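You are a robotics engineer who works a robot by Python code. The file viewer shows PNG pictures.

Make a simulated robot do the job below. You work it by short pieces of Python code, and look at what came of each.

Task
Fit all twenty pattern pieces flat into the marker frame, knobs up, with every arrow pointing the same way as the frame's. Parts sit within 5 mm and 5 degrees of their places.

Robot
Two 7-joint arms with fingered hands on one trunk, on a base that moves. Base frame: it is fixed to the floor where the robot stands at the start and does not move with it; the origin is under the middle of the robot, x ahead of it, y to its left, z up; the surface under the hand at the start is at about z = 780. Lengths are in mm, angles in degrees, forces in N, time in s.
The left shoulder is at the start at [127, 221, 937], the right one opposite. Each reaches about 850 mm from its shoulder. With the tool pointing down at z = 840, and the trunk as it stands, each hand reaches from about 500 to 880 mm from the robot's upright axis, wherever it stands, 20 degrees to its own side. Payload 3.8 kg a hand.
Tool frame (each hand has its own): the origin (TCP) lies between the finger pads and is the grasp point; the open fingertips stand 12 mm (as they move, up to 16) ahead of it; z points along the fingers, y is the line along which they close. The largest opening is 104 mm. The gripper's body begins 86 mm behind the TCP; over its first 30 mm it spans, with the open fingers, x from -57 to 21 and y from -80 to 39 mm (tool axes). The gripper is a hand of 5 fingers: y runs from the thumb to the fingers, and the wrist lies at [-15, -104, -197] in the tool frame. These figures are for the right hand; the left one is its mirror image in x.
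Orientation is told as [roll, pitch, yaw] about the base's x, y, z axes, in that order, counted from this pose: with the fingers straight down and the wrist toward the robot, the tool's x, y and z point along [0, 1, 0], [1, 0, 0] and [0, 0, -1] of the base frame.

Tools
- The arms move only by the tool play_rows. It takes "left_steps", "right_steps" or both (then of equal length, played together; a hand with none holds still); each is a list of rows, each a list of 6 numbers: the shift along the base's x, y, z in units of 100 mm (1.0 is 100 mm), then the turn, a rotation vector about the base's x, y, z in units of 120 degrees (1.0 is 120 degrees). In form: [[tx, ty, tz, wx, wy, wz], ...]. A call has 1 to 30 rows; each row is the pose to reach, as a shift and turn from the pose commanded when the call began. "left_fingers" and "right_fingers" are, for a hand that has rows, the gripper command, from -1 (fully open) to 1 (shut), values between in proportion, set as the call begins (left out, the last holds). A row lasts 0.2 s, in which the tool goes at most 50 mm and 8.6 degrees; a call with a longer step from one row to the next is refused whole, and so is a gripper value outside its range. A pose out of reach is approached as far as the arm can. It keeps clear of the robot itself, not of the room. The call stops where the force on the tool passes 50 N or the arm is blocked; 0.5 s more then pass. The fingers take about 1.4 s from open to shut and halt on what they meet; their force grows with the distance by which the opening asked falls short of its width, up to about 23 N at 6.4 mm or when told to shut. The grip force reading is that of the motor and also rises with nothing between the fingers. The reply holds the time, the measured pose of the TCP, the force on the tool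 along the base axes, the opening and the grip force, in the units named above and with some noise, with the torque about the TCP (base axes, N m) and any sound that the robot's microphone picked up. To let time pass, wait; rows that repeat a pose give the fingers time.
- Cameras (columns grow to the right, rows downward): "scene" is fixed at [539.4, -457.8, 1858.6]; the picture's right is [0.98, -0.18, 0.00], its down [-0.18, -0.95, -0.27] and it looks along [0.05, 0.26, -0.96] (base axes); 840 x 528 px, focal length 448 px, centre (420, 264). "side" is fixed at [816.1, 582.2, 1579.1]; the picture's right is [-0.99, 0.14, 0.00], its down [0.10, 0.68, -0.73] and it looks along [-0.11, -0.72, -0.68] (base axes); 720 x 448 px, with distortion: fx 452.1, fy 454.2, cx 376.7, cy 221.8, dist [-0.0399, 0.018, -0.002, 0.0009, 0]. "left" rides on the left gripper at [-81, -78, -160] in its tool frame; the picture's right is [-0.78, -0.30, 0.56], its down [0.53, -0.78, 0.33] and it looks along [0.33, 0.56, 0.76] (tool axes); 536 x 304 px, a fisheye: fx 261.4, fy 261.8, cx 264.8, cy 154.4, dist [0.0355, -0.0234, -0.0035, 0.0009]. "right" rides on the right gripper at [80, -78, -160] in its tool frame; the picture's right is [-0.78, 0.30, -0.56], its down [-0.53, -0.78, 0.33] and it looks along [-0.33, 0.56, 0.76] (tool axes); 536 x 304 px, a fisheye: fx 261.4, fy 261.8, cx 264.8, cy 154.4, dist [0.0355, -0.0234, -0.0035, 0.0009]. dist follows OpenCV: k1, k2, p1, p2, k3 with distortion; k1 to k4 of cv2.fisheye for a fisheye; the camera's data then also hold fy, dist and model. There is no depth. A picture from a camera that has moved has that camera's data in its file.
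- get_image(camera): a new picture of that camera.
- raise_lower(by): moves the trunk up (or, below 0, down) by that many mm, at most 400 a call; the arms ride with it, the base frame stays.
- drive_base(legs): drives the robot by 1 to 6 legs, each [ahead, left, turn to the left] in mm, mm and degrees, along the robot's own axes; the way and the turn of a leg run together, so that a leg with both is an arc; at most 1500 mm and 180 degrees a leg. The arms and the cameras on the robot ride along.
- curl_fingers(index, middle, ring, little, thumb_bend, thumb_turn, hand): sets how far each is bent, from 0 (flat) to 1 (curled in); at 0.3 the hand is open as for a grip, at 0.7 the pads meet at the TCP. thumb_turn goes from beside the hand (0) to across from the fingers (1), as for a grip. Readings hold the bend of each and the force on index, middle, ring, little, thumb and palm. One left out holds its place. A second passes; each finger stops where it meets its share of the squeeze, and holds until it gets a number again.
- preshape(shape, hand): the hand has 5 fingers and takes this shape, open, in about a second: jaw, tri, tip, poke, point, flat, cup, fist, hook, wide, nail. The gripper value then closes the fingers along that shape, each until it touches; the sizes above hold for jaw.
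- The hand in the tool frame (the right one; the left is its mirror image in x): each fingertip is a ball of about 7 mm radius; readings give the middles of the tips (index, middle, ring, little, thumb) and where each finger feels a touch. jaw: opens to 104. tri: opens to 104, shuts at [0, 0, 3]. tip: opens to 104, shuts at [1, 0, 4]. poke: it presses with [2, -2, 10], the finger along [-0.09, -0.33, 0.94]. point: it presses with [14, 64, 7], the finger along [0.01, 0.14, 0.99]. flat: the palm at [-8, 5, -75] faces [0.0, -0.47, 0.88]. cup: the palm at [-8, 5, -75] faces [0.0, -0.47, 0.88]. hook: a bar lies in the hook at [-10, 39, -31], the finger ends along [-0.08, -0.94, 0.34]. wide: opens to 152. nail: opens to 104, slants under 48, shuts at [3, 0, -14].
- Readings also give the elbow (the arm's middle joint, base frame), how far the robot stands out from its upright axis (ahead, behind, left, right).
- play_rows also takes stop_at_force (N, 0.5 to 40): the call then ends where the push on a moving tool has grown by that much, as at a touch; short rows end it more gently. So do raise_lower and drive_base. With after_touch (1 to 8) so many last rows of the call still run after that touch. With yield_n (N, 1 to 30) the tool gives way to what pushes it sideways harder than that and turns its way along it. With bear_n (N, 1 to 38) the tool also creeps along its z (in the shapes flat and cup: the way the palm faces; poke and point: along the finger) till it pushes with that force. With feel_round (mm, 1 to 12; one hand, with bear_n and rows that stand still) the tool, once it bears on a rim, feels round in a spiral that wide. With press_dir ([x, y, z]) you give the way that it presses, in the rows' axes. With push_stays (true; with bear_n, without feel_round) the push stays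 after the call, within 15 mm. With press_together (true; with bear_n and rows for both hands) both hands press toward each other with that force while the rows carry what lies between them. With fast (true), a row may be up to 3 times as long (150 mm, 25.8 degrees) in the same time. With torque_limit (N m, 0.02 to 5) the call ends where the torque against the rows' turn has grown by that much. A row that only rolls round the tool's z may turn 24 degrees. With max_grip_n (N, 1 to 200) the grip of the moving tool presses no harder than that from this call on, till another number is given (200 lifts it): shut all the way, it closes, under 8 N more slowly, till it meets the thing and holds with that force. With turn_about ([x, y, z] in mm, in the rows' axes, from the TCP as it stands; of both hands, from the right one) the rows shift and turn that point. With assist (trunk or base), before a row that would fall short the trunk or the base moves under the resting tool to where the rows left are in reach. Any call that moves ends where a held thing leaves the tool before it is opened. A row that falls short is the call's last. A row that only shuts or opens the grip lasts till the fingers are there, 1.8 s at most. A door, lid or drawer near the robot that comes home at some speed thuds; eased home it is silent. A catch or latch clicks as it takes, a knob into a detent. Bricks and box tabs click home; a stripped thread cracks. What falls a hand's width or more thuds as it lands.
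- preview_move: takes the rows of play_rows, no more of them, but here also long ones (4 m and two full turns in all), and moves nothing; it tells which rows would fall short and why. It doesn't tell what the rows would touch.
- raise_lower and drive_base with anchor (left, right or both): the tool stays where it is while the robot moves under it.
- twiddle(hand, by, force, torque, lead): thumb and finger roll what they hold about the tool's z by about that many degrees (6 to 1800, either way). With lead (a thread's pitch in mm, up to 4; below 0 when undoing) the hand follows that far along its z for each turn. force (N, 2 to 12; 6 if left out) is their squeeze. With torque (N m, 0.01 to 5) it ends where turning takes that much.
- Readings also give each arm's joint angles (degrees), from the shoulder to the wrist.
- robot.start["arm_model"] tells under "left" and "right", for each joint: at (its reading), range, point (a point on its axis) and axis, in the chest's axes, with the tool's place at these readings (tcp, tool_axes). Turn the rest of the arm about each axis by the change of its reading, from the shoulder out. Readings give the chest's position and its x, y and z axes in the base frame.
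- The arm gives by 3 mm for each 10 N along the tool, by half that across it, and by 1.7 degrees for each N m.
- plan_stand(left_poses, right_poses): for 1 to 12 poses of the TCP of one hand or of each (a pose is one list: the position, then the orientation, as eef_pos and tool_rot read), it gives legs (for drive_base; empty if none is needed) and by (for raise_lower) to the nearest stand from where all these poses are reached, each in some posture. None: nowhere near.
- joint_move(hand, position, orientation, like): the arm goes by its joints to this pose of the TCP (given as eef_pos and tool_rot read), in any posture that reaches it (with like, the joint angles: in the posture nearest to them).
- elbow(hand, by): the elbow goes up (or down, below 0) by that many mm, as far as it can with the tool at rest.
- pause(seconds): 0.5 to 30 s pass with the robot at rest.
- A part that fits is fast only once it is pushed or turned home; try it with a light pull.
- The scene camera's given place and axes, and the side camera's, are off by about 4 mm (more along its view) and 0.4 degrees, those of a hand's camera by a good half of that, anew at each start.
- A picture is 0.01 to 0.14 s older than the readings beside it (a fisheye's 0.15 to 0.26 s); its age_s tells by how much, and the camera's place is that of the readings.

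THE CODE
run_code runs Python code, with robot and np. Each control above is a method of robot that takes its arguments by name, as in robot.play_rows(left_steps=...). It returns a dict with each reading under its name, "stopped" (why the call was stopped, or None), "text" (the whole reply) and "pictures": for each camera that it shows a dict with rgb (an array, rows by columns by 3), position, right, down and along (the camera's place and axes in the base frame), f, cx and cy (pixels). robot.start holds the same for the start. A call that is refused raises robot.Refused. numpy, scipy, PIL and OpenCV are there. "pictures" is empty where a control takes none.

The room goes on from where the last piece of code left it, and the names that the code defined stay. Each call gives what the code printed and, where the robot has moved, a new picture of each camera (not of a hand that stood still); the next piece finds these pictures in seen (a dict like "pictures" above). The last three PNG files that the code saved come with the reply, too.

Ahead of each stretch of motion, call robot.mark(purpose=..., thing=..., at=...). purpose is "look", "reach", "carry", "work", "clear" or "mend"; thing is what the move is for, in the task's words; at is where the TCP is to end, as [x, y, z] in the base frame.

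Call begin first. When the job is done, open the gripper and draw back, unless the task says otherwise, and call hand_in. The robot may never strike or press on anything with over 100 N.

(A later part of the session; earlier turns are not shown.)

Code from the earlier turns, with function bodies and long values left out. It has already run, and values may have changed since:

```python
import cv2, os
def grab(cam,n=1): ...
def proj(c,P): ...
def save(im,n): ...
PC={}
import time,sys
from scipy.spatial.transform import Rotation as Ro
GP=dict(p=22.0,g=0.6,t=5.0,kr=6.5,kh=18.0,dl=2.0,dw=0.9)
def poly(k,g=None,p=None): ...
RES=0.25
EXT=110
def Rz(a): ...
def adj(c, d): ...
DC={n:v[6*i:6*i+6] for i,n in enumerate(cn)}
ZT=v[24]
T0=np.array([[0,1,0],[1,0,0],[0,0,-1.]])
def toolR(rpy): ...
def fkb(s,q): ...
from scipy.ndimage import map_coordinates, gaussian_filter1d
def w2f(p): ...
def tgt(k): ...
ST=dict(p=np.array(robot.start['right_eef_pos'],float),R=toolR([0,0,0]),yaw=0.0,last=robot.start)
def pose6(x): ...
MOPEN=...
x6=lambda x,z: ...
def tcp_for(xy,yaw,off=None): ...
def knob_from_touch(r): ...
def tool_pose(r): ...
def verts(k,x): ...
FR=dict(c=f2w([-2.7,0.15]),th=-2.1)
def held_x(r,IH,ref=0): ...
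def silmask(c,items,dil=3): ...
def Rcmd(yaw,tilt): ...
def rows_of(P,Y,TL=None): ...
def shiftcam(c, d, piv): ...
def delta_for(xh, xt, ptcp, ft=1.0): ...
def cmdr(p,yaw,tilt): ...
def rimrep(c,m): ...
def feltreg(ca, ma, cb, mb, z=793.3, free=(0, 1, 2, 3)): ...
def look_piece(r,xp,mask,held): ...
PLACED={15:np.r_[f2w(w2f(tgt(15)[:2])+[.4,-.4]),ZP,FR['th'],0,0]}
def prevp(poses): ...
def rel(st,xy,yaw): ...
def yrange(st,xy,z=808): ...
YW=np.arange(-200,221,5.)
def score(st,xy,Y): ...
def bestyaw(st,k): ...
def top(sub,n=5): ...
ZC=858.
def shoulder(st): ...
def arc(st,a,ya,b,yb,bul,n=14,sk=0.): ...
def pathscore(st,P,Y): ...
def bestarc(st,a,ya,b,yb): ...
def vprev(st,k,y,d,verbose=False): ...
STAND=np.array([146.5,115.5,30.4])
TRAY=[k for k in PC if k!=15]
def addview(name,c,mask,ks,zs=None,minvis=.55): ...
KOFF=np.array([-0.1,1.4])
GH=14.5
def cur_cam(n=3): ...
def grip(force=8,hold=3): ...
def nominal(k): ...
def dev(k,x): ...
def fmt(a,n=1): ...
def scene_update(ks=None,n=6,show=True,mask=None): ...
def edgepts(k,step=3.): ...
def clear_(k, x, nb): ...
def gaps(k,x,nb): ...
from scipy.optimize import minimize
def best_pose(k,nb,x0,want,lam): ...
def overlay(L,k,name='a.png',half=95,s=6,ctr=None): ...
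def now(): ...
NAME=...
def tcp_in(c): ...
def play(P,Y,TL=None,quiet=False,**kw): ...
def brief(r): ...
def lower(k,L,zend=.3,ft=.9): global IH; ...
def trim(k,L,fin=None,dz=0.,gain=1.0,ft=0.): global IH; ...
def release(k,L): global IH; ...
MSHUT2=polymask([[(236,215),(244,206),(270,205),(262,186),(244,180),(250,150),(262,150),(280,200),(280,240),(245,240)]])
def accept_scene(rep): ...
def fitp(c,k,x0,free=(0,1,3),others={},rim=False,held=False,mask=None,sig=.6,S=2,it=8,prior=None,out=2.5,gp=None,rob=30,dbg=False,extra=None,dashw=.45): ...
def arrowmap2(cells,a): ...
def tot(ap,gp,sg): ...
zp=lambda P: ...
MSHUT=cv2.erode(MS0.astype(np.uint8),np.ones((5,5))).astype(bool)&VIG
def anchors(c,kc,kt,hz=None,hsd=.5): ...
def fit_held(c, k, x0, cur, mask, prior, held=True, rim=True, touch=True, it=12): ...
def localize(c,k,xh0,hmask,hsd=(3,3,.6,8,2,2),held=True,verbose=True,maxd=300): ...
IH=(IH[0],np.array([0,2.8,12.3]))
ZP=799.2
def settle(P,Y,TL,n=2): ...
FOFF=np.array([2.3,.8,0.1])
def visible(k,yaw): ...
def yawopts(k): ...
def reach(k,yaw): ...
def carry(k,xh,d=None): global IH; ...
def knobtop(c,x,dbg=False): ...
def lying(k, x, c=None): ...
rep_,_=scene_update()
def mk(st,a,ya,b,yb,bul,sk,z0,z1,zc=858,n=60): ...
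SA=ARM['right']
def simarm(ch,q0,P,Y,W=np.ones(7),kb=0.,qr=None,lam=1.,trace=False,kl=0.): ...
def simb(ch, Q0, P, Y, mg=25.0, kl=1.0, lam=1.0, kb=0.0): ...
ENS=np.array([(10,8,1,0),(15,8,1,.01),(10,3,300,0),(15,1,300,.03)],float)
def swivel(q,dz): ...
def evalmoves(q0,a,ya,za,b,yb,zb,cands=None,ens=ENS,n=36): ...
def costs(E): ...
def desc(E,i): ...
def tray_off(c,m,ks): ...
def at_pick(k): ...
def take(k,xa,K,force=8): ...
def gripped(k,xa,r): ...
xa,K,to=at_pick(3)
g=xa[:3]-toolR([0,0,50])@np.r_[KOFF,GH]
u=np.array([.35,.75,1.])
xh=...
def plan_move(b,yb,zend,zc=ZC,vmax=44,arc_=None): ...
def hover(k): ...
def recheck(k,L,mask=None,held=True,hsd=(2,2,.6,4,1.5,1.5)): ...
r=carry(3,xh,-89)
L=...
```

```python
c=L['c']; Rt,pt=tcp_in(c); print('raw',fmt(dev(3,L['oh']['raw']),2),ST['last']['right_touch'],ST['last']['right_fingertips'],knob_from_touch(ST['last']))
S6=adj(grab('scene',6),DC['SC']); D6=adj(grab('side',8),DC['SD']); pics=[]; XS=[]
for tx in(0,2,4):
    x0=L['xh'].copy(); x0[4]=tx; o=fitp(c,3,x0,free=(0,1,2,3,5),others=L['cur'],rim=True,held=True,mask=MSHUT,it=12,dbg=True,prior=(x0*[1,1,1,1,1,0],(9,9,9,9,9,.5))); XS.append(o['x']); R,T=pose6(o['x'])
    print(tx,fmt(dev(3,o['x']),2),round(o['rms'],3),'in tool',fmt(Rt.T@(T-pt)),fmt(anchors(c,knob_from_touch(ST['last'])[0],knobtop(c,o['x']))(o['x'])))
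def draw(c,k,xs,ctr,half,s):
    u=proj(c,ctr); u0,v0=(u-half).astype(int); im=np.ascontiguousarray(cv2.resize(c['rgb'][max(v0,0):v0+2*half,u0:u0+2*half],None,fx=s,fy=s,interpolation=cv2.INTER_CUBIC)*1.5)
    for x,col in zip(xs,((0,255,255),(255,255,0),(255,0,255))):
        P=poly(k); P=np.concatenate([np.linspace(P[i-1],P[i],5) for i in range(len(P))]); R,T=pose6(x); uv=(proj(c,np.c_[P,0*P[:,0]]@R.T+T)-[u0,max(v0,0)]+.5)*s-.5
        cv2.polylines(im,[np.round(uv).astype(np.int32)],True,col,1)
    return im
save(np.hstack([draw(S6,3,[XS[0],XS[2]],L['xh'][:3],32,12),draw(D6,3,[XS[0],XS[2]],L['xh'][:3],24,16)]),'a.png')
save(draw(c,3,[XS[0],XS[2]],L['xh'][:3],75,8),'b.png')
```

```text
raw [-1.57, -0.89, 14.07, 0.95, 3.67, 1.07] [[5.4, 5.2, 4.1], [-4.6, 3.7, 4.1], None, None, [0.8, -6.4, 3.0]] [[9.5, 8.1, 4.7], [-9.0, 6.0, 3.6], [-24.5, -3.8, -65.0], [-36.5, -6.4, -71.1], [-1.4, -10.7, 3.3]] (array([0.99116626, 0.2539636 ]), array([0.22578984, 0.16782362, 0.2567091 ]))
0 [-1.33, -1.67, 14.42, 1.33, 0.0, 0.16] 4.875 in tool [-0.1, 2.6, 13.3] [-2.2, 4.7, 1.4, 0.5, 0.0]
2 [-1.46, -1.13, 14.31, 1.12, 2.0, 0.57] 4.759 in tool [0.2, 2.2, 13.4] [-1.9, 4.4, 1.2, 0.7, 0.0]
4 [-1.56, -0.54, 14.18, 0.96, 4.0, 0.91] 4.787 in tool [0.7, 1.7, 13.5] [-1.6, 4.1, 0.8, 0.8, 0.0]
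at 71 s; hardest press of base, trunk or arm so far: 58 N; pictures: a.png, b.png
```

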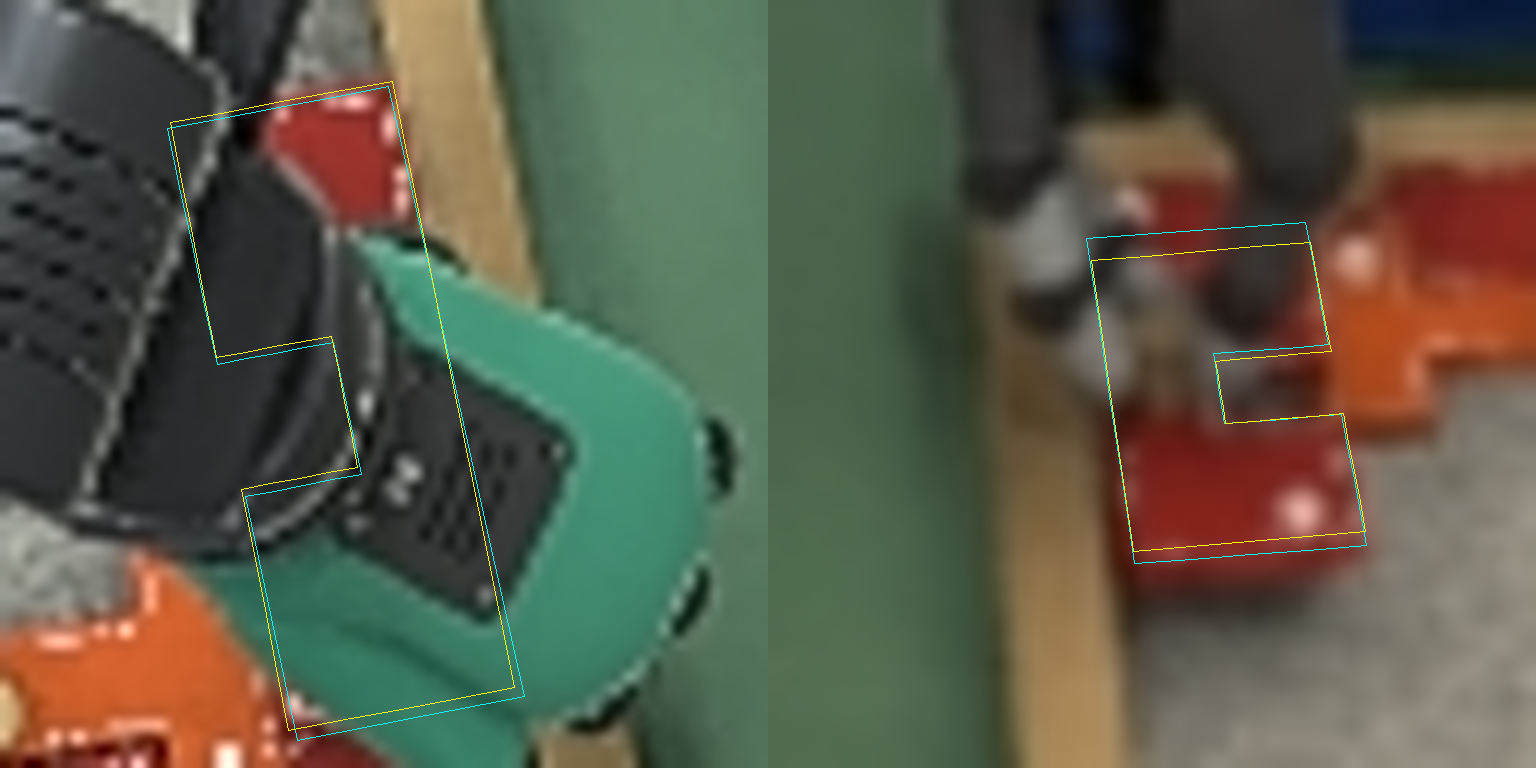

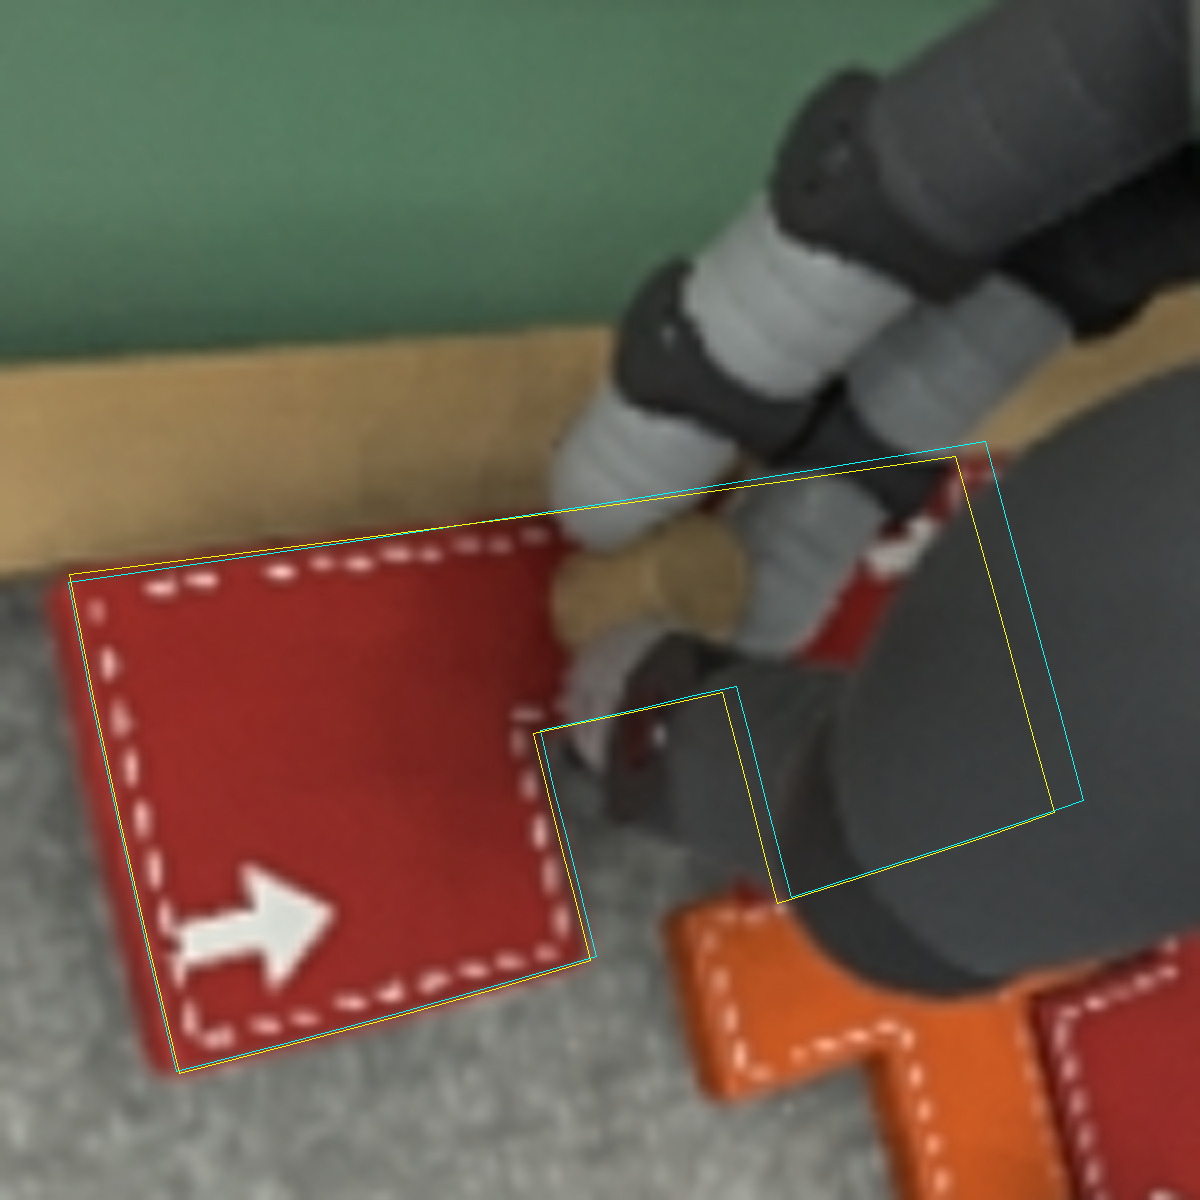

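```python
def edgeinfo(k):
    P=poly(k); pts=[];idx=[]
    for i in range(len(P)):
        a,b=P[i-1],P[i]; l=np.linalg.norm(b-a); s=np.linspace(3,l-3,max(3,int(l/4))); pts.append(a+(b-a)*s[:,None]/l); idx+=[i]*len(s)
    return np.vstack(pts+[P]),np.r_[idx,[-1]*len(P)]
EI={k:edgeinfo(k) for k in PC}
def edgegaps(k,x,nb):
    P,ix=EI[k]; Q=P@Rz(x[3])[:2,:2].T+x[:2]; U=w2f(Q); g=np.minimum(121.5-np.abs(U[:,0]),165.5-np.abs(U[:,1]))
    for j,xo in nb.items():
        if j==k or np.linalg.norm(xo[:2]-x[:2])>170: continue
        V=(Q-xo[:2])@Rz(xo[3])[:2,:2]; g=np.minimum(g,GP['g']-map_coordinates(PC[j]['sdf'],((V[:,::-1]+EXT)/RES).T,order=1,cval=-50))
    Pn=poly(k); d=Pn-np.roll(Pn,1,0); dirn=np.round(np.degrees(np.arctan2(d[:,1],d[:,0]))/90).astype(int)%4   # 0:-y 1:+x 2:+y 3:-x side
    return np.array([g[(ix>=0)&(dirn[ix]==s)].min() for s in range(4)]),g[ix<0].min()
def best_pose(k,nb,x0,want,lam):
    def cost(v):
        e,cn=edgegaps(k,x0+[v[0],v[1],0,v[2],0,0],nb)
        return (np.maximum(want-e,0)**2).sum()+max(min(want,1.)-cn,0)**2+lam*(v[0]**2+v[1]**2+v[2]**2*2)
    o=minimize(cost,np.zeros(3),method='Nelder-Mead',options=dict(initial_simplex=np.vstack([np.zeros(3),np.eye(3)*.4]),xatol=.02,fatol=1e-4)); return x0+[o.x[0],o.x[1],0,o.x[2],0,0]
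def gaps(k,x,nb): e,cn=edgegaps(k,x,nb); return {n:round(float(v),1) for n,v in zip(('-y','+x','+y','-x'),e) if v<6}
def anchors(c,kc,kt,hz=None,hsd=.5):
    Rt,pt=tcp_in(c)
    def f(x):
        R,T=pose6(x); o=Rt.T@(T-pt); a=Rt.T@R[:,2]; K=o+a*((3.5-o[2])/a[2]); r=[]
        if kc is not None: r+=list((K[:2]-kc)/1.0)
        if kt is not None: r+=list((proj(c,T+R@[0,0,GP['kh']])-kt[0]-[.3,0])/.45)
        return np.array(r+[0.])
    return f
def final_pose(k,nb):
    x=best_pose(k,nb,nominal(k),.9,.15); x[:2]+=(Rz(ST['yaw'])@T0)[:2,:2]@[-.1,.35]   # letting go shifts a piece a little toward the thumb
    return x
def lower(k,L,zend=.4,ft=.9):
    global IH
    xh=L['xh']; nb=L['cur']; fin=final_pose(k,nb); drop=best_pose(k,nb,nominal(k),2.5,.1)
    print(' drop',fmt(dev(k,drop)[[0,1,3]],2),gaps(k,drop,nb),'final',fmt(dev(k,fin)[[0,1,3]],2),gaps(k,fin,nb))
    Rt,pt=tcp_in(L['c']); R,T=pose6(xh); IH=(Rt.T@R,Rt.T@(T-pt)); h0=xh[2]-ZP
    hs=[h0-1.,min(h0-2.5,10.5),min(h0-4,8.6),6.9,5.2,3.5,2.0,.9,zend]; us=[.55,.95,1,1,1,1,1,1,1]; vs=[0,0,0,0,0,.2,.65,1,1]; P=[];Y=[];TL=[]
    for h,u,v in zip(hs,us,vs):
        xt=drop+(fin-drop)*v; xt[2]=ZP+h; dd=xt-xh; dd[3]=(dd[3]+180)%360-180; xt[[0,1,3]]=(xh+u*dd)[[0,1,3]]
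        p,y,tl=delta_for(xh,xt,pt,ft*u); P.append(p);Y.append(y);TL.append(tl)
    r=play(*settle(np.array(P),np.array(Y),np.array(TL),1),stop_at_force=2.5); return r,fin
def hover(k):
    xp=held_x(now(),IH,FR['th']); c=shiftcam(cur_cam(),np.r_[FOFF,0],np.zeros(3)); xp[:3]+=FOFF
    L=localize(c,k,xp,MSHUT,hsd=(2,2,.7,5,1.5,1.5)); return L
L['xh']=XS[1].copy()
r,fin=lower(3,L); L=recheck(3,L); overlay(L,3)
```

```text
drop [0.19, 0.83, 0.02] {'-y': 2.4, '+x': 1.0, '+y': 4.0, '-x': 1.0} final [0.29, -0.29, 0.04] {'-y': 1.3, '+x': 0.9, '+y': 4.0, '-x': 1.1}
t 73.7 stop None read-cmd [-1.8, -2.4, -0.5] F [-0.2, 0.1, 0.0] w 2.3 ff [6.7, 5.8, 7.6] q [110.0, 125.0, -77.0, 62.0, 81.0, -62.0, 10.0] elz 957.5 []
 view corr [-1.69, -1.51, 0.09, 0.16, 0.0, -0.0] sd [0.17, 0.57, 0.48, 0.09] cost 3.2 rim {'o+x': 14, '+x': 8}
 nb {15: [0.4, -0.2, 0.0, 'dz', -0.1], 12: [0.4, 0.7, 0.2, 'dz', -0.3]}
 held dev [-0.01, 0.06, 0.31, -0.29, -0.02, 0.14] sd [0.16, 0.26, 0.4, 0.23, 0.63, 0.72] rms 5.0 anch [0.1, 1.2, -0.9, 0.3] in tool [0.7, 1.3, 13.4]
 gaps {'-y': 1.7, '+x': 1.0, '+y': 4.0, '-x': 0.8}
at 74 s; hardest press of base, trunk or arm so far: 58 N; pictures: scene, right, side, a.png
```

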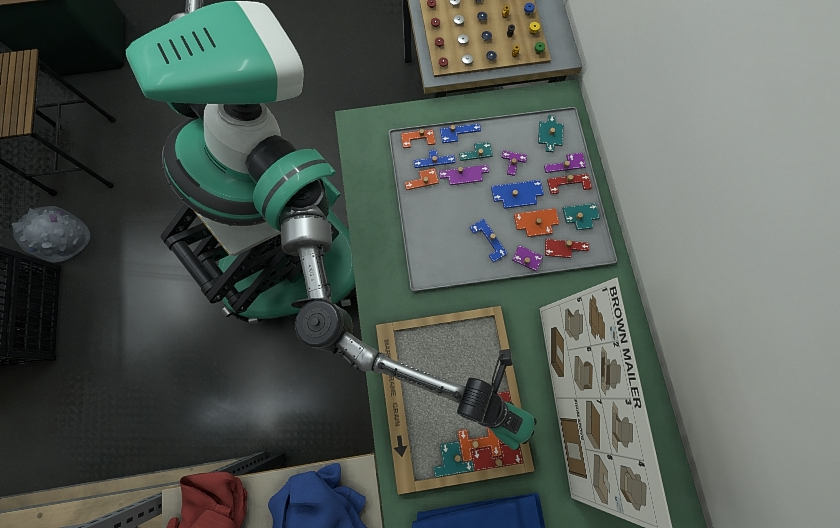

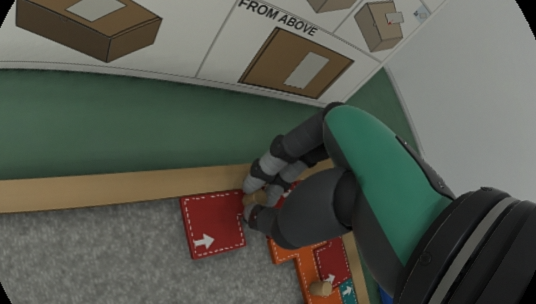

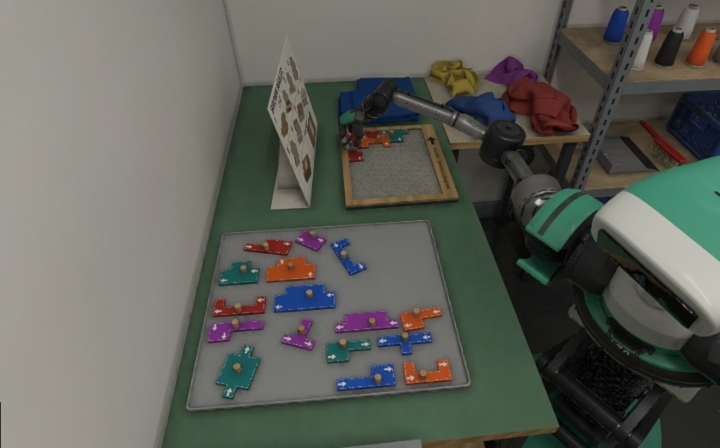

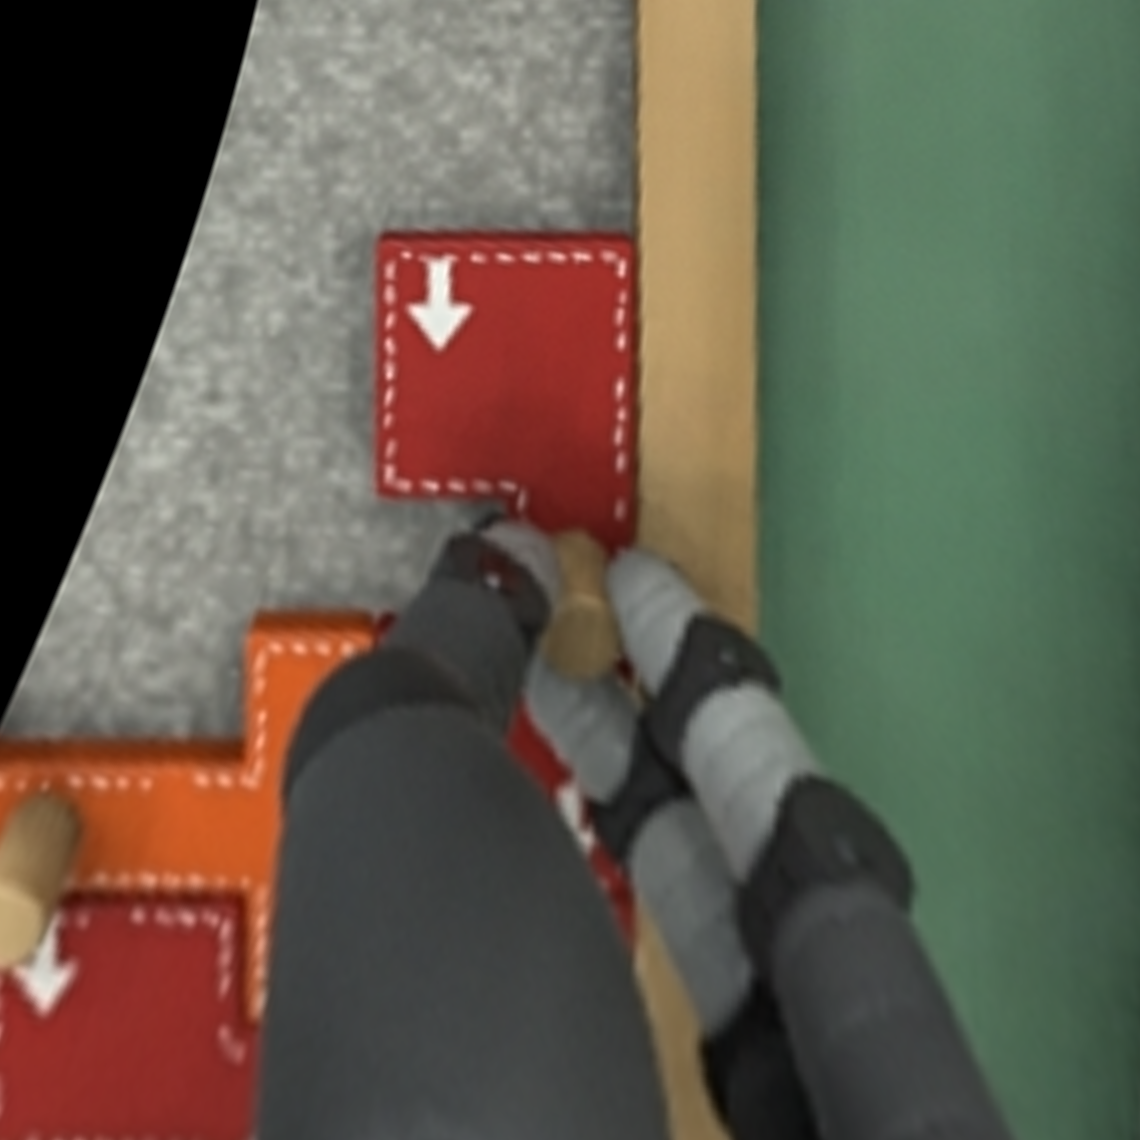

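```python
def release(k,L):
    robot.mark(purpose='clear',thing=NAME[k]+' pattern piece in the marker frame',at=[float(ST['p'][0]),float(ST['p'][1]),ZC])
    r=play([ST['p']],[ST['yaw']],right_fingers=0.5)
    for j in L['js']: PLACED[j]=L['cur'][j]
    L2=lying(k,L['xh'],shiftcam(cur_cam(),np.r_[FOFF,0],np.zeros(3))); return L2
L=release(3,L)
CS=[(bu,sk) for bu in(-30,30,90,150) for sk in(-.9,-.3,.3,.9)]
def options(k,q=None,p=None,ya=None,step=20,show=3):
    q=ST['last']['right_joint angles'] if q is None else q; p=ST['p'] if p is None else p; ya=ST['yaw'] if ya is None else ya
    x=PC[k]['x']; t=tgt(k); d0=(t[2]-x[2]+180)%360-180; out=[]
    for d in(d0,d0-360*np.sign(d0)):
        if abs(d)>240: continue
        m=np.minimum(score(STAND,x,YW),score(STAND,t,YW+d)); ys=[y for y,v in zip(YW,m) if v>-5.5 and y%(step if (m>-5.5).sum()>10 else 10)==0]
        for y in ys:
            A=evalmoves(q,p,ya,p[2],x,y,806,CS,ENS[:2],24); ca=costs(A); i=ca.argmin()
            if ca[i]>500: continue
            B=evalmoves(A['q'][i],x,y,806,t,y+d,826,CS,ENS[:2],24); cb=costs(B); j=cb.argmin(); vs=visible(k,y+d)
            out.append(dict(cost=ca[i]+cb[j]+max(0,.6-vs[0])*30,k=k,y=y,d=d,q=B['q'][j],vs=vs,txt='reach rows %.0f el %.0f m %.0f | carry rows %.0f el %.0f end %.0f m %.0f'%(A['T'][i],A['el'][i],A['me'][i],B['T'][j],B['el'][j],B['ele'][j],B['me'][j])))
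    out.sort(key=lambda o:o['cost'])
    for o in out[:show]: print(k,'cost %.0f yaw %.0f d %.0f'%(o['cost'],o['y'],o['d']),o['vs'],o['txt'],fmt(o['q'][:3],0))
    if not out and show: print(k,'none')
    return out
t0=time.time(); q=ST['last']['right_joint angles']
for dz in(0,110):
    q1,z=swivel(q,dz); print('elbow',round(z),fmt(q1,0))
    for k in(1,18,16,13): options(k,q1,show=2)
print(time.time()-t0)
```

```text
t 75.4 stop None read-cmd [-1.9, -2.4, -0.6] F [-0.1, 0.4, -0.5] w 25.8 ff [0.0, 0.0, 0.0] q [110.0, 124.0, -77.0, 62.0, 81.0, -62.0, 10.0] elz 957.5 []
 view corr [-1.0, -0.93, 0.34, -0.3, 0.05, -0.03] sd [0.16, 0.54, 0.55, 0.09] cost 3.3 rim {'o+x': 14, '+x': 11}
 nb {15: [0.3, -0.2, 0.1, 'dz', 0.5], 12: [0.1, 0.6, 0.2, 'dz', -0.5], 3: [0.1, 0.6, -0.4, 'dz', -0.6]}
elbow 955 [110.0, 124.0, -77.0, 62.0, 81.0, -62.0, 10.0]
1 none
18 none
16 cost 57 yaw 40 d -203 (0.7, 9) reach rows 13 el 930 m 29 | carry rows 27 el 936 end 1007 m 9 [86.0, 123.0, -80.0]
16 cost 57 yaw 60 d -203 (0.78, 11) reach rows 15 el 927 m 34 | carry rows 27 el 934 end 987 m 12 [100.0, 132.0, -78.0]
13 cost 68 yaw 120 d -89 (0.77, 4) reach rows 22 el 934 m 7 | carry rows 15 el 925 end 941 m 13 [117.0, 132.0, -70.0]
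elbow 1064 [65.0, 129.0, -83.0, 62.0, 132.0, -38.0, 1.0]
1 none
18 none
16 cost 1047 yaw 40 d -203 (0.7, 9) reach rows 13 el 1028 m 20 | carry rows 27 el 1027 end 1027 m 14 [69.0, 124.0, -87.0]
16 cost 1050 yaw 60 d -203 (0.78, 11) reach rows 15 el 1010 m 28 | carry rows 27 el 1018 end 1042 m 12 [74.0, 135.0, -87.0]
13 none
11.77887749671936
at 75 s; hardest press of base, trunk or arm so far: 58 N; pictures: scene, right, side
```

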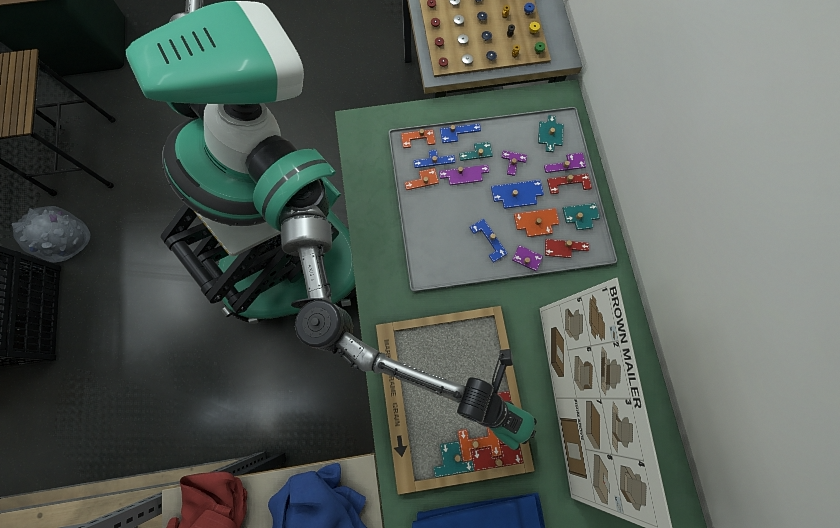

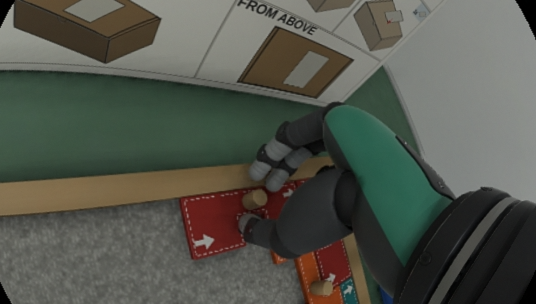

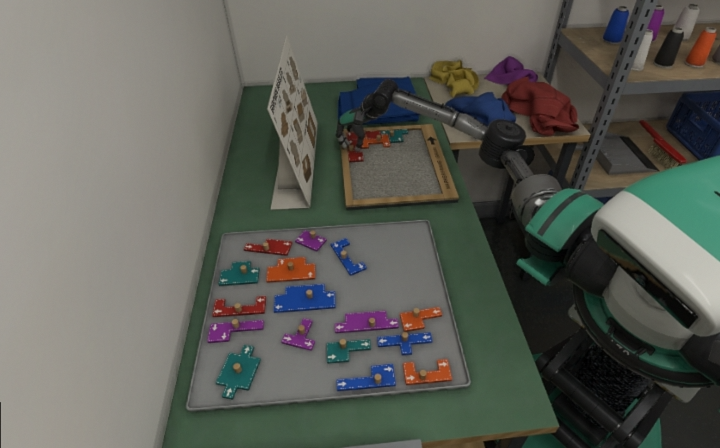

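```python
def simb(ch,Q0,P,Y,mg=25.,kl=1.,lam=1.,kb=0.):
    cp,cr=ch; q=np.array(Q0,float); n=len(q); lo,hi=SA.rg.T; mid=(lo+hi)/2; col=lambda a:np.broadcast_to(np.asarray(a,float),(n,))[:,None]
    mg,kl,lam,kb=col(mg),col(kl),col(lam),col(kb); QS=[];EL=[];WR=[];ER=[]
    for m in range(P.shape[1]):
        pc=(P[:,m]-cp)@cr; R=cr.T@Ro.from_euler('z',Y[:,m:m+1],degrees=True).as_matrix()@T0
        for it in range(3):
            x,Rx,Ps,As=fkb(SA,q); e=np.c_[pc-x,200*Ro.from_matrix(R@Rx.transpose(0,2,1)).as_rotvec()]; en=np.linalg.norm(e,axis=1)
            if it==2 and en.max()<.8: break
            J=np.concatenate([np.cross(As,x[:,None]-Ps),200*As],2).transpose(0,2,1); w=np.ones((n,7))
            g0=(kl*(np.maximum(0,1-(q-lo)/mg)-np.maximum(0,1-(hi-q)/mg))*10-kb*(q-mid))*np.minimum(en,40)[:,None]/100*(it==0)
            for _ in range(2):
                Jw=J*w[:,None]; Ji=Jw.transpose(0,2,1)@np.linalg.inv(Jw@Jw.transpose(0,2,1)+lam[...,None]*np.eye(6)); g=g0*w
                dq=np.degrees(np.einsum('nij,nj->ni',Ji,e))+g-np.einsum('nij,nj->ni',Ji,np.einsum('nij,nj->ni',J,g))
                bad=((q+dq>hi)&(dq>0))|((q+dq<lo)&(dq<0))
                if not bad.any(): break
                w[bad]=0
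            dq*=np.minimum(1,25/(np.abs(dq).max(1,keepdims=True)+1e-9)); q=np.clip(q+dq,lo,hi)
        QS.append(q); EL.append(Ps[:,3]@cr.T+cp); WR.append(Ps[:,5]@cr.T+cp); ER.append(en)
    return np.stack(QS,1),np.stack(EL,1),np.stack(WR,1),np.stack(ER,1)
t0=time.time(); q=ST['last']['right_joint angles']
for dz in(0,110):
    q1,z=swivel(q,dz); print('elbow',round(z),fmt(q1,0))
    for k in(1,18,16,13): options(k,q1,show=2)
print(time.time()-t0)
```

```text
elbow 955 [110.0, 124.0, -77.0, 62.0, 81.0, -62.0, 10.0]
1 cost 82 yaw -70 d 91 (0.42, 6) reach rows 19 el 955 m 1 | carry rows 19 el 957 end 957 m 20 [107.0, 118.0, -69.0]
1 cost 84 yaw -80 d 91 (0.32, 5) reach rows 19 el 955 m 0 | carry rows 19 el 951 end 951 m 23 [109.0, 124.0, -73.0]
18 none
16 cost 56 yaw 40 d -203 (0.7, 9) reach rows 13 el 930 m 29 | carry rows 27 el 936 end 1011 m 10 [84.0, 124.0, -81.0]
16 cost 57 yaw 60 d -203 (0.78, 11) reach rows 15 el 927 m 34 | carry rows 27 el 934 end 987 m 12 [100.0, 132.0, -78.0]
13 cost 42 yaw -80 d -89 (0.7, 11) reach rows 15 el 955 m 17 | carry rows 15 el 1075 end 1075 m 13 [54.0, 127.0, -76.0]
13 cost 47 yaw -100 d -89 (0.7, 10) reach rows 15 el 955 m 11 | carry rows 16 el 1061 end 1061 m 10 [28.0, 121.0, -84.0]
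elbow 1064 [65.0, 129.0, -83.0, 62.0, 132.0, -38.0, 1.0]
1 cost 79 yaw -70 d 91 (0.42, 6) reach rows 20 el 1059 m 1 | carry rows 19 el 957 end 957 m 20 [107.0, 118.0, -69.0]
1 cost 83 yaw -80 d 91 (0.32, 5) reach rows 20 el 1059 m 0 | carry rows 19 el 951 end 951 m 23 [109.0, 124.0, -73.0]
18 none
16 cost 47 yaw 40 d -203 (0.7, 9) reach rows 13 el 1028 m 20 | carry rows 27 el 1027 end 1027 m 14 [69.0, 124.0, -87.0]
16 cost 50 yaw 60 d -203 (0.78, 11) reach rows 15 el 1010 m 28 | carry rows 27 el 1018 end 1042 m 12 [74.0, 135.0, -87.0]
13 cost 37 yaw -60 d -89 (0.73, 11) reach rows 15 el 1059 m 15 | carry rows 15 el 1054 end 1054 m 12 [75.0, 132.0, -75.0]
13 cost 39 yaw -80 d -89 (0.7, 11) reach rows 15 el 1059 m 10 | carry rows 15 el 1072 end 1072 m 12 [56.0, 127.0, -76.0]
13.590123176574707
at 75 s; hardest press of base, trunk or arm so far: 58 N; pictures: none, as the robot has not moved
```

```python
BUL=(-150,-120,-90,-60,-30,0,30,60,90,120,150,180); CS=[(bu,sk) for bu in(-140,-85,-30,30,90,150) for sk in(-.9,-.3,.3,.9)]
TOFF=np.array([-1.6,-1.0,-0.7]); FOFF=np.array([1.6,.2,.2]); IMG={}
def take(k,xa,K,force=8):
    Rt,pt=tool_pose(now()); e=Rt@(K-np.r_[KOFF,GH]); print(' off by',fmt(e))
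    if np.abs(e[:2]).max()>1.3 or abs(e[2])>1.0:
        r=play([ST['p']+e]*8,[ST['yaw']]*8,right_fingers=1.0,max_grip_n=force,quiet=True)
    else: r=play([ST['p']]*3,[ST['yaw']]*3,right_fingers=1.0,max_grip_n=force,quiet=True)
    return gripped(k,xa,r)
def reach(k,yaw):
    x=PC[k]['x']; b=tcp_for(x,yaw)-TOFF[:2]; z=ZT+GH-TOFF[2]; P,Y,TL,ok=plan_move(b,yaw,z)
    if not ok: return None
    robot.mark(purpose='reach',thing=NAME[k]+' pattern piece',at=[float(b[0]),float(b[1]),float(z)])
    return play(*settle(P,Y,TL,2))
def fetch(k,yaw,d):
    global xa,K,xh,L,rep_
    r=reach(k,yaw)
    if r is None or r['stopped']: return False
    xa,K,to=at_pick(k); rep_,_=scene_update(); 
    if np.abs(K-np.r_[KOFF,GH]).max()>4: print('knob too far off'); return False
    accept_scene({j:o for j,o in rep_.items() if o['rms']<10.5})
    xh,ok=take(k,xa,K)
    if not ok: return False
    r=carry(k,xh,d)
    if r is None or r['stopped']: return False
    L=hover(k); print(' raw',fmt(dev(k,L['oh']['raw']),2)); overlay(L,k); return True
fetch(13,-80.,-89)
```

```text
plan 24 arc (-90, 0.9) rows 16 elbow min 955 end 1075 err 0.5 margins 0/16 sign 39 dq 13 div 4 q [-11.0, 130.0, 22.0, 88.0, 93.0, -95.0, 126.0]
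 rows 19 ok
t 79.9 stop None read-cmd [-1.5, -0.5, -0.3] F [-0.1, -1.2, -0.6] w 25.7 ff [0.0, 0.0, 0.1] q [-9.0, 131.0, 19.0, 89.0, 95.0, -94.0, 126.0] elz 1084.6 []
 tray {7: [0.3, 0.1, 1.3, -0.1], 8: [0.1, -0.3, 0.5, -0.2], 14: [0.2, -0.5, 0.1, -0.0], 18: [0.1, -0.5, -0.0, 0.2]} 
 piece [0.16, -0.07, 0.42, -0.12] knob in tool [-1.71, 2.21, 14.78]
scene: {15: [-0.1, -0.0, -0.0, 9], 11: [0.4, 0.6, 0.2, 8], 12: [0.2, 0.5, 0.1, 9], 3: [-0.2, 0.3, -0.4, 9]}
 off by [-1.4, -1.1, -0.3]
 gripped, moved by [-0.52, -0.7, 0.24, -1.53, -0.18, 0.11] in tool [-0.7, 2.0, 14.3] anch [0.3, 1.2, -1.5, 2.2] ff [2.6, 5.1, 7.2] F [-0.1, 0.05, 0.51] t 82.0
 plan 18 arc (30, -0.3) rows 15 elbow min 1065 end 1065 err 0.0 margins 5/10 sign 33 dq 4 div 9 q [58.0, 127.0, -76.0, 62.0, 107.0, -104.0, 132.0]
 rows 19 ok
t 86.3 stop None read-cmd [-2.9, -2.6, -0.1] F [-0.4, -0.5, -0.9] w 2.9 ff [3.0, 6.3, 7.9] q [58.0, 128.0, -76.0, 62.0, 108.0, -103.0, 131.0] elz 1068.2 []
 view corr [0.86, -2.58, -0.09, 0.08, -0.04, -0.11] sd [0.21, 0.11, 0.22, 0.06] cost 2.8 rim {'-y': 5, 'o-x': 11, '-x': 9, 'o-y': 17}
 nb {15: [0.1, -0.1, -0.0, 'dz', -0.6], 11: [0.6, 0.6, 0.3, 'dz', -0.2], 12: [0.4, 0.5, 0.2, 'dz', -0.4], 3: [0.1, 0.6, -0.3, 'dz', 0.2]}
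 held dev [0.35, -1.56, 14.29, 1.77, -0.83, -2.99] sd [0.19, 0.09, 0.32, 0.2, 0.45, 0.42] rms 5.0 anch [0.1, 1.2, -2.8, 0.9] in tool [-0.9, 2.2, 13.9]
 raw [0.12, -1.49, 13.84, 1.58, -0.3, -2.77]
at 86 s; hardest press of base, trunk or arm so far: 58 N; pictures: scene, right, side, a.png
```

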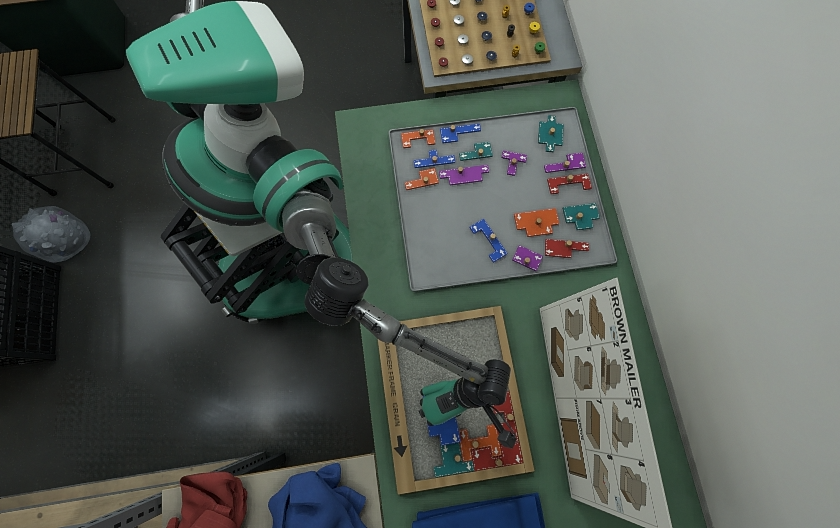

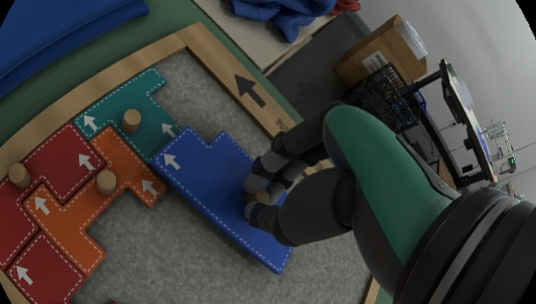

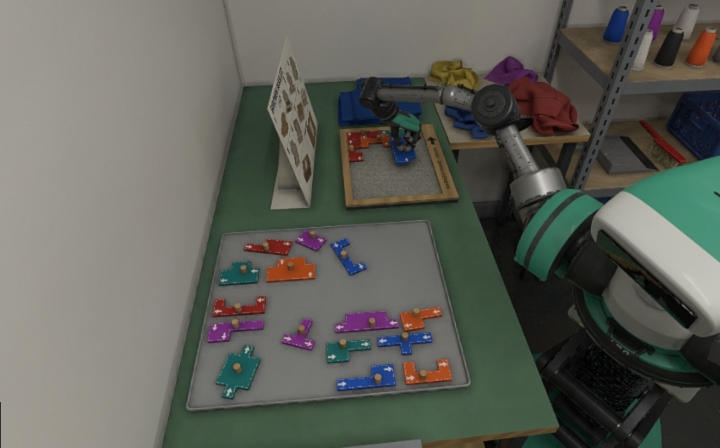

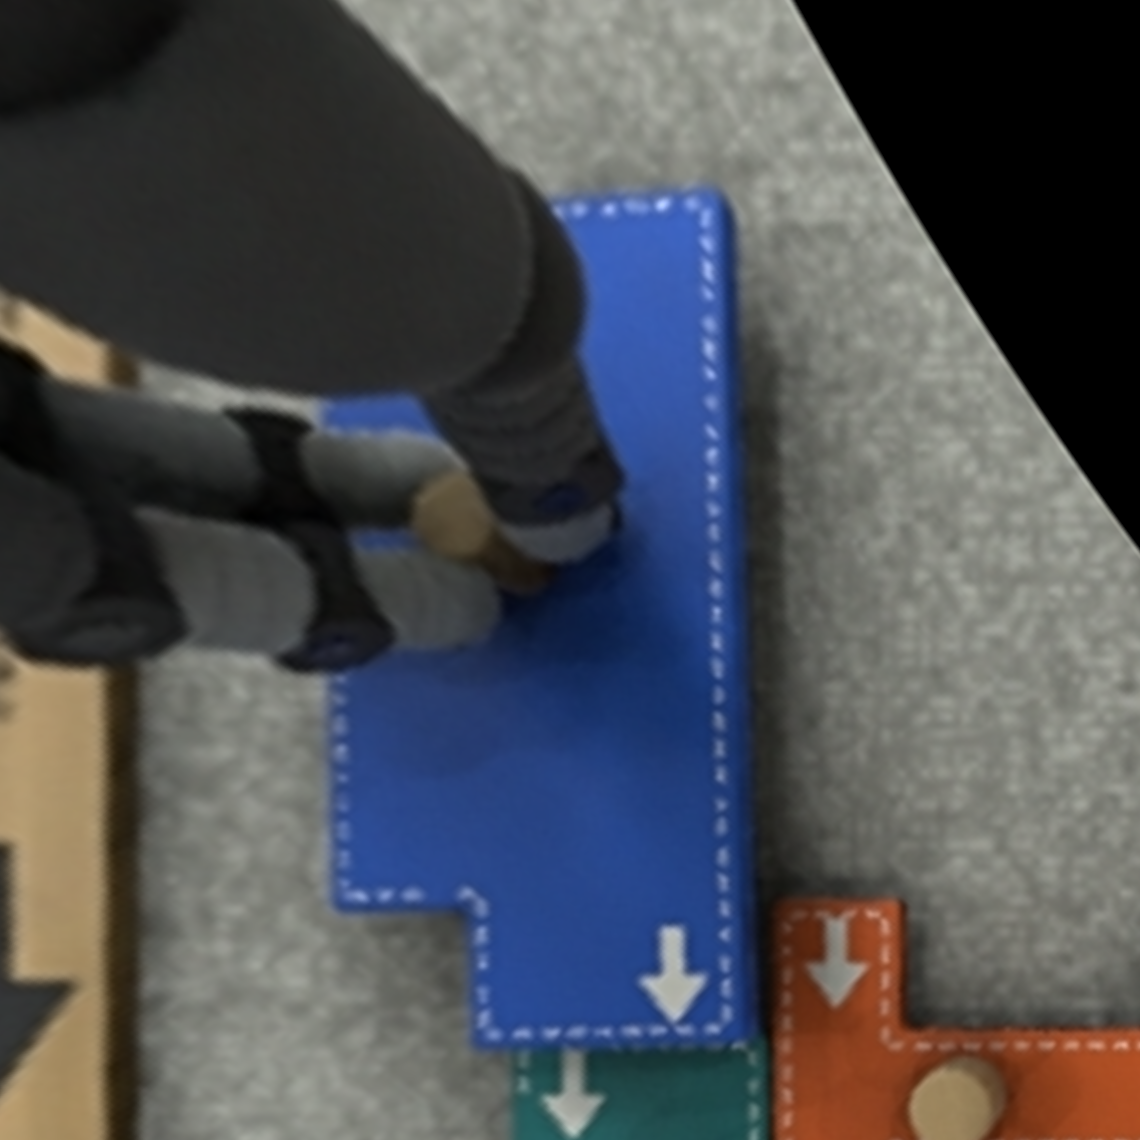

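```python
def trim(k,L,fin=None,dz=0.,gain=1.0,ft=0.):
    global IH
    xh=L['xh']; fin=final_pose(k,L['cur']) if fin is None else fin
    Rt,pt=tcp_in(L['c']); R,T=pose6(xh); IH=(Rt.T@R,Rt.T@(T-pt)); xt=fin.copy(); dd=xt-xh; dd[3]=(dd[3]+180)%360-180; P=[];Y=[];TL=[]
    for u in(.6,1,1,1):
        xt=xh+dd*u*gain; xt[2]=xh[2]+dz*u; p,y,tl=delta_for(xh,xt,pt,ft*u); P.append(p);Y.append(y);TL.append(tl)
    print(' trim by',fmt(P[-1]-ST['p'],2),round(Y[-1]-ST['yaw'],2)); return play(P,Y,TL)
def verdict(k,L):
    fin=final_pose(k,L['cur']); d=dev(k,L['xh'])-dev(k,fin); rmax=np.linalg.norm(poly(k),axis=1).max()
    print(' from final',fmt(d,2))
    if d[2]>2.0 or np.abs(d[4:]).max()>2.5: return 'high'
    return 'ok' if np.abs(d[:2]).max()<.75 and abs(np.radians(d[3]))*rmax<.8 else 'trim'
def setdown(k):
    global L
    r,fin=lower(k,L); L=recheck(k,L); v=verdict(k,L)
    if v=='trim':
        trim(k,L,dz=.15); L=recheck(k,L); v=verdict(k,L)
    overlay(L,k); print(v)
    if v=='ok': L=release(k,L); return True
    return False
if setdown(13):
    for k in(1,18,16,19): options(k,show=2)
```

```text
drop [-0.72, 1.53, 0.03] {'-y': 2.3, '+x': 2.4, '-x': 5.5} final [-0.36, 0.11, 0.02] {'-y': 0.9, '+x': 2.1, '-x': 4.1}
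t 88.5 stop None read-cmd [-1.2, -3.6, 0.8] F [-0.2, -0.3, -0.3] w 3.3 ff [3.7, 6.3, 8.1] q [56.0, 124.0, -76.0, 59.0, 108.0, -105.0, 132.0] elz 1060.4 []
 view corr [1.15, -2.98, -0.46, -0.14, -0.4, -0.19] sd [0.23, 0.13, 0.24, 0.07] cost 15.2 rim {'-y': 3, 'o-x': 12, '-x': 9, 'o-y': 16}
 nb {15: [-0.0, -0.7, -1.0, 'dz', -0.5], 11: [0.8, -0.0, -0.2, 'dz', -0.5], 12: [0.5, 0.7, 0.3, 'dz', -0.2], 3: [0.1, 0.9, -0.2, 'dz', 0.3]}
 held dev [0.08, -0.57, 0.33, -0.53, -0.64, 0.4] sd [0.19, 0.1, 0.32, 0.19, 0.42, 0.43] rms 5.1 anch [-0.1, 0.4, -2.7, 1.0] in tool [-0.6, 2.2, 13.6]
 gaps {'-y': 0.7, '+x': 2.2, '-x': 3.9}
 from final [0.44, -0.59, 0.33, -0.53, -0.64, 0.4]
ok
t 90.2 stop None read-cmd [-1.2, -3.5, 1.0] F [-0.2, 0.3, 0.2] w 24.9 ff [0.1, 0.0, 0.0] q [56.0, 124.0, -76.0, 59.0, 108.0, -105.0, 132.0] elz 1060.4 []
 view corr [1.38, -2.91, 0.67, -0.16, -0.41, -0.23] sd [0.17, 0.16, 0.23, 0.06] cost 6.1 rim {'-y': 3, 'o-x': 11, '-x': 9, 'o-y': 17}
 nb {15: [0.1, -0.7, -1.0, 'dz', -0.5], 11: [0.8, -0.1, -0.2, 'dz', -0.4], 12: [0.5, 0.7, 0.3, 'dz', -0.1], 3: [0.2, 0.8, -0.1, 'dz', 0.1], 13: [0.5, -0.3, -1.4, 'dz', 0.2]}
1 cost 75 yaw -70 d 91 (0.42, 11) reach rows 18 el 1066 m 0 | carry rows 19 el 957 end 957 m 20 [107.0, 118.0, -69.0]
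1 cost 78 yaw -80 d 91 (0.32, 10) reach rows 18 el 1066 m 0 | carry rows 19 el 951 end 951 m 23 [109.0, 124.0, -73.0]
18 cost 33 yaw -60 d -89 (0.68, 33) reach rows 17 el 1036 m 12 | carry rows 15 el 1039 end 1044 m 16 [53.0, 118.0, -65.0]
18 cost 34 yaw -40 d -89 (0.64, 32) reach rows 18 el 1044 m 20 | carry rows 15 el 1049 end 1054 m 20 [61.0, 127.0, -71.0]
16 cost 59 yaw 40 d -203 (0.7, 12) reach rows 28 el 990 m 26 | carry rows 27 el 998 end 1027 m 14 [69.0, 124.0, -87.0]
16 cost 62 yaw -160 d 157 (0.46, 17) reach rows 12 el 1066 m 4 | carry rows 21 el 938 end 938 m 11 [115.0, 136.0, -66.0]
19 cost 1043 yaw -130 d 125 (0.65, 19) reach rows 12 el 1066 m 14 | carry rows 19 el 952 end 952 m 14 [110.0, 133.0, -71.0]
19 cost 1049 yaw -140 d 125 (0.64, 22) reach rows 12 el 1066 m 12 | carry rows 17 el 939 end 939 m 9 [114.0, 138.0, -72.0]
at 90 s; hardest press of base, trunk or arm so far: 58 N; pictures: scene, right, side, a.png
```

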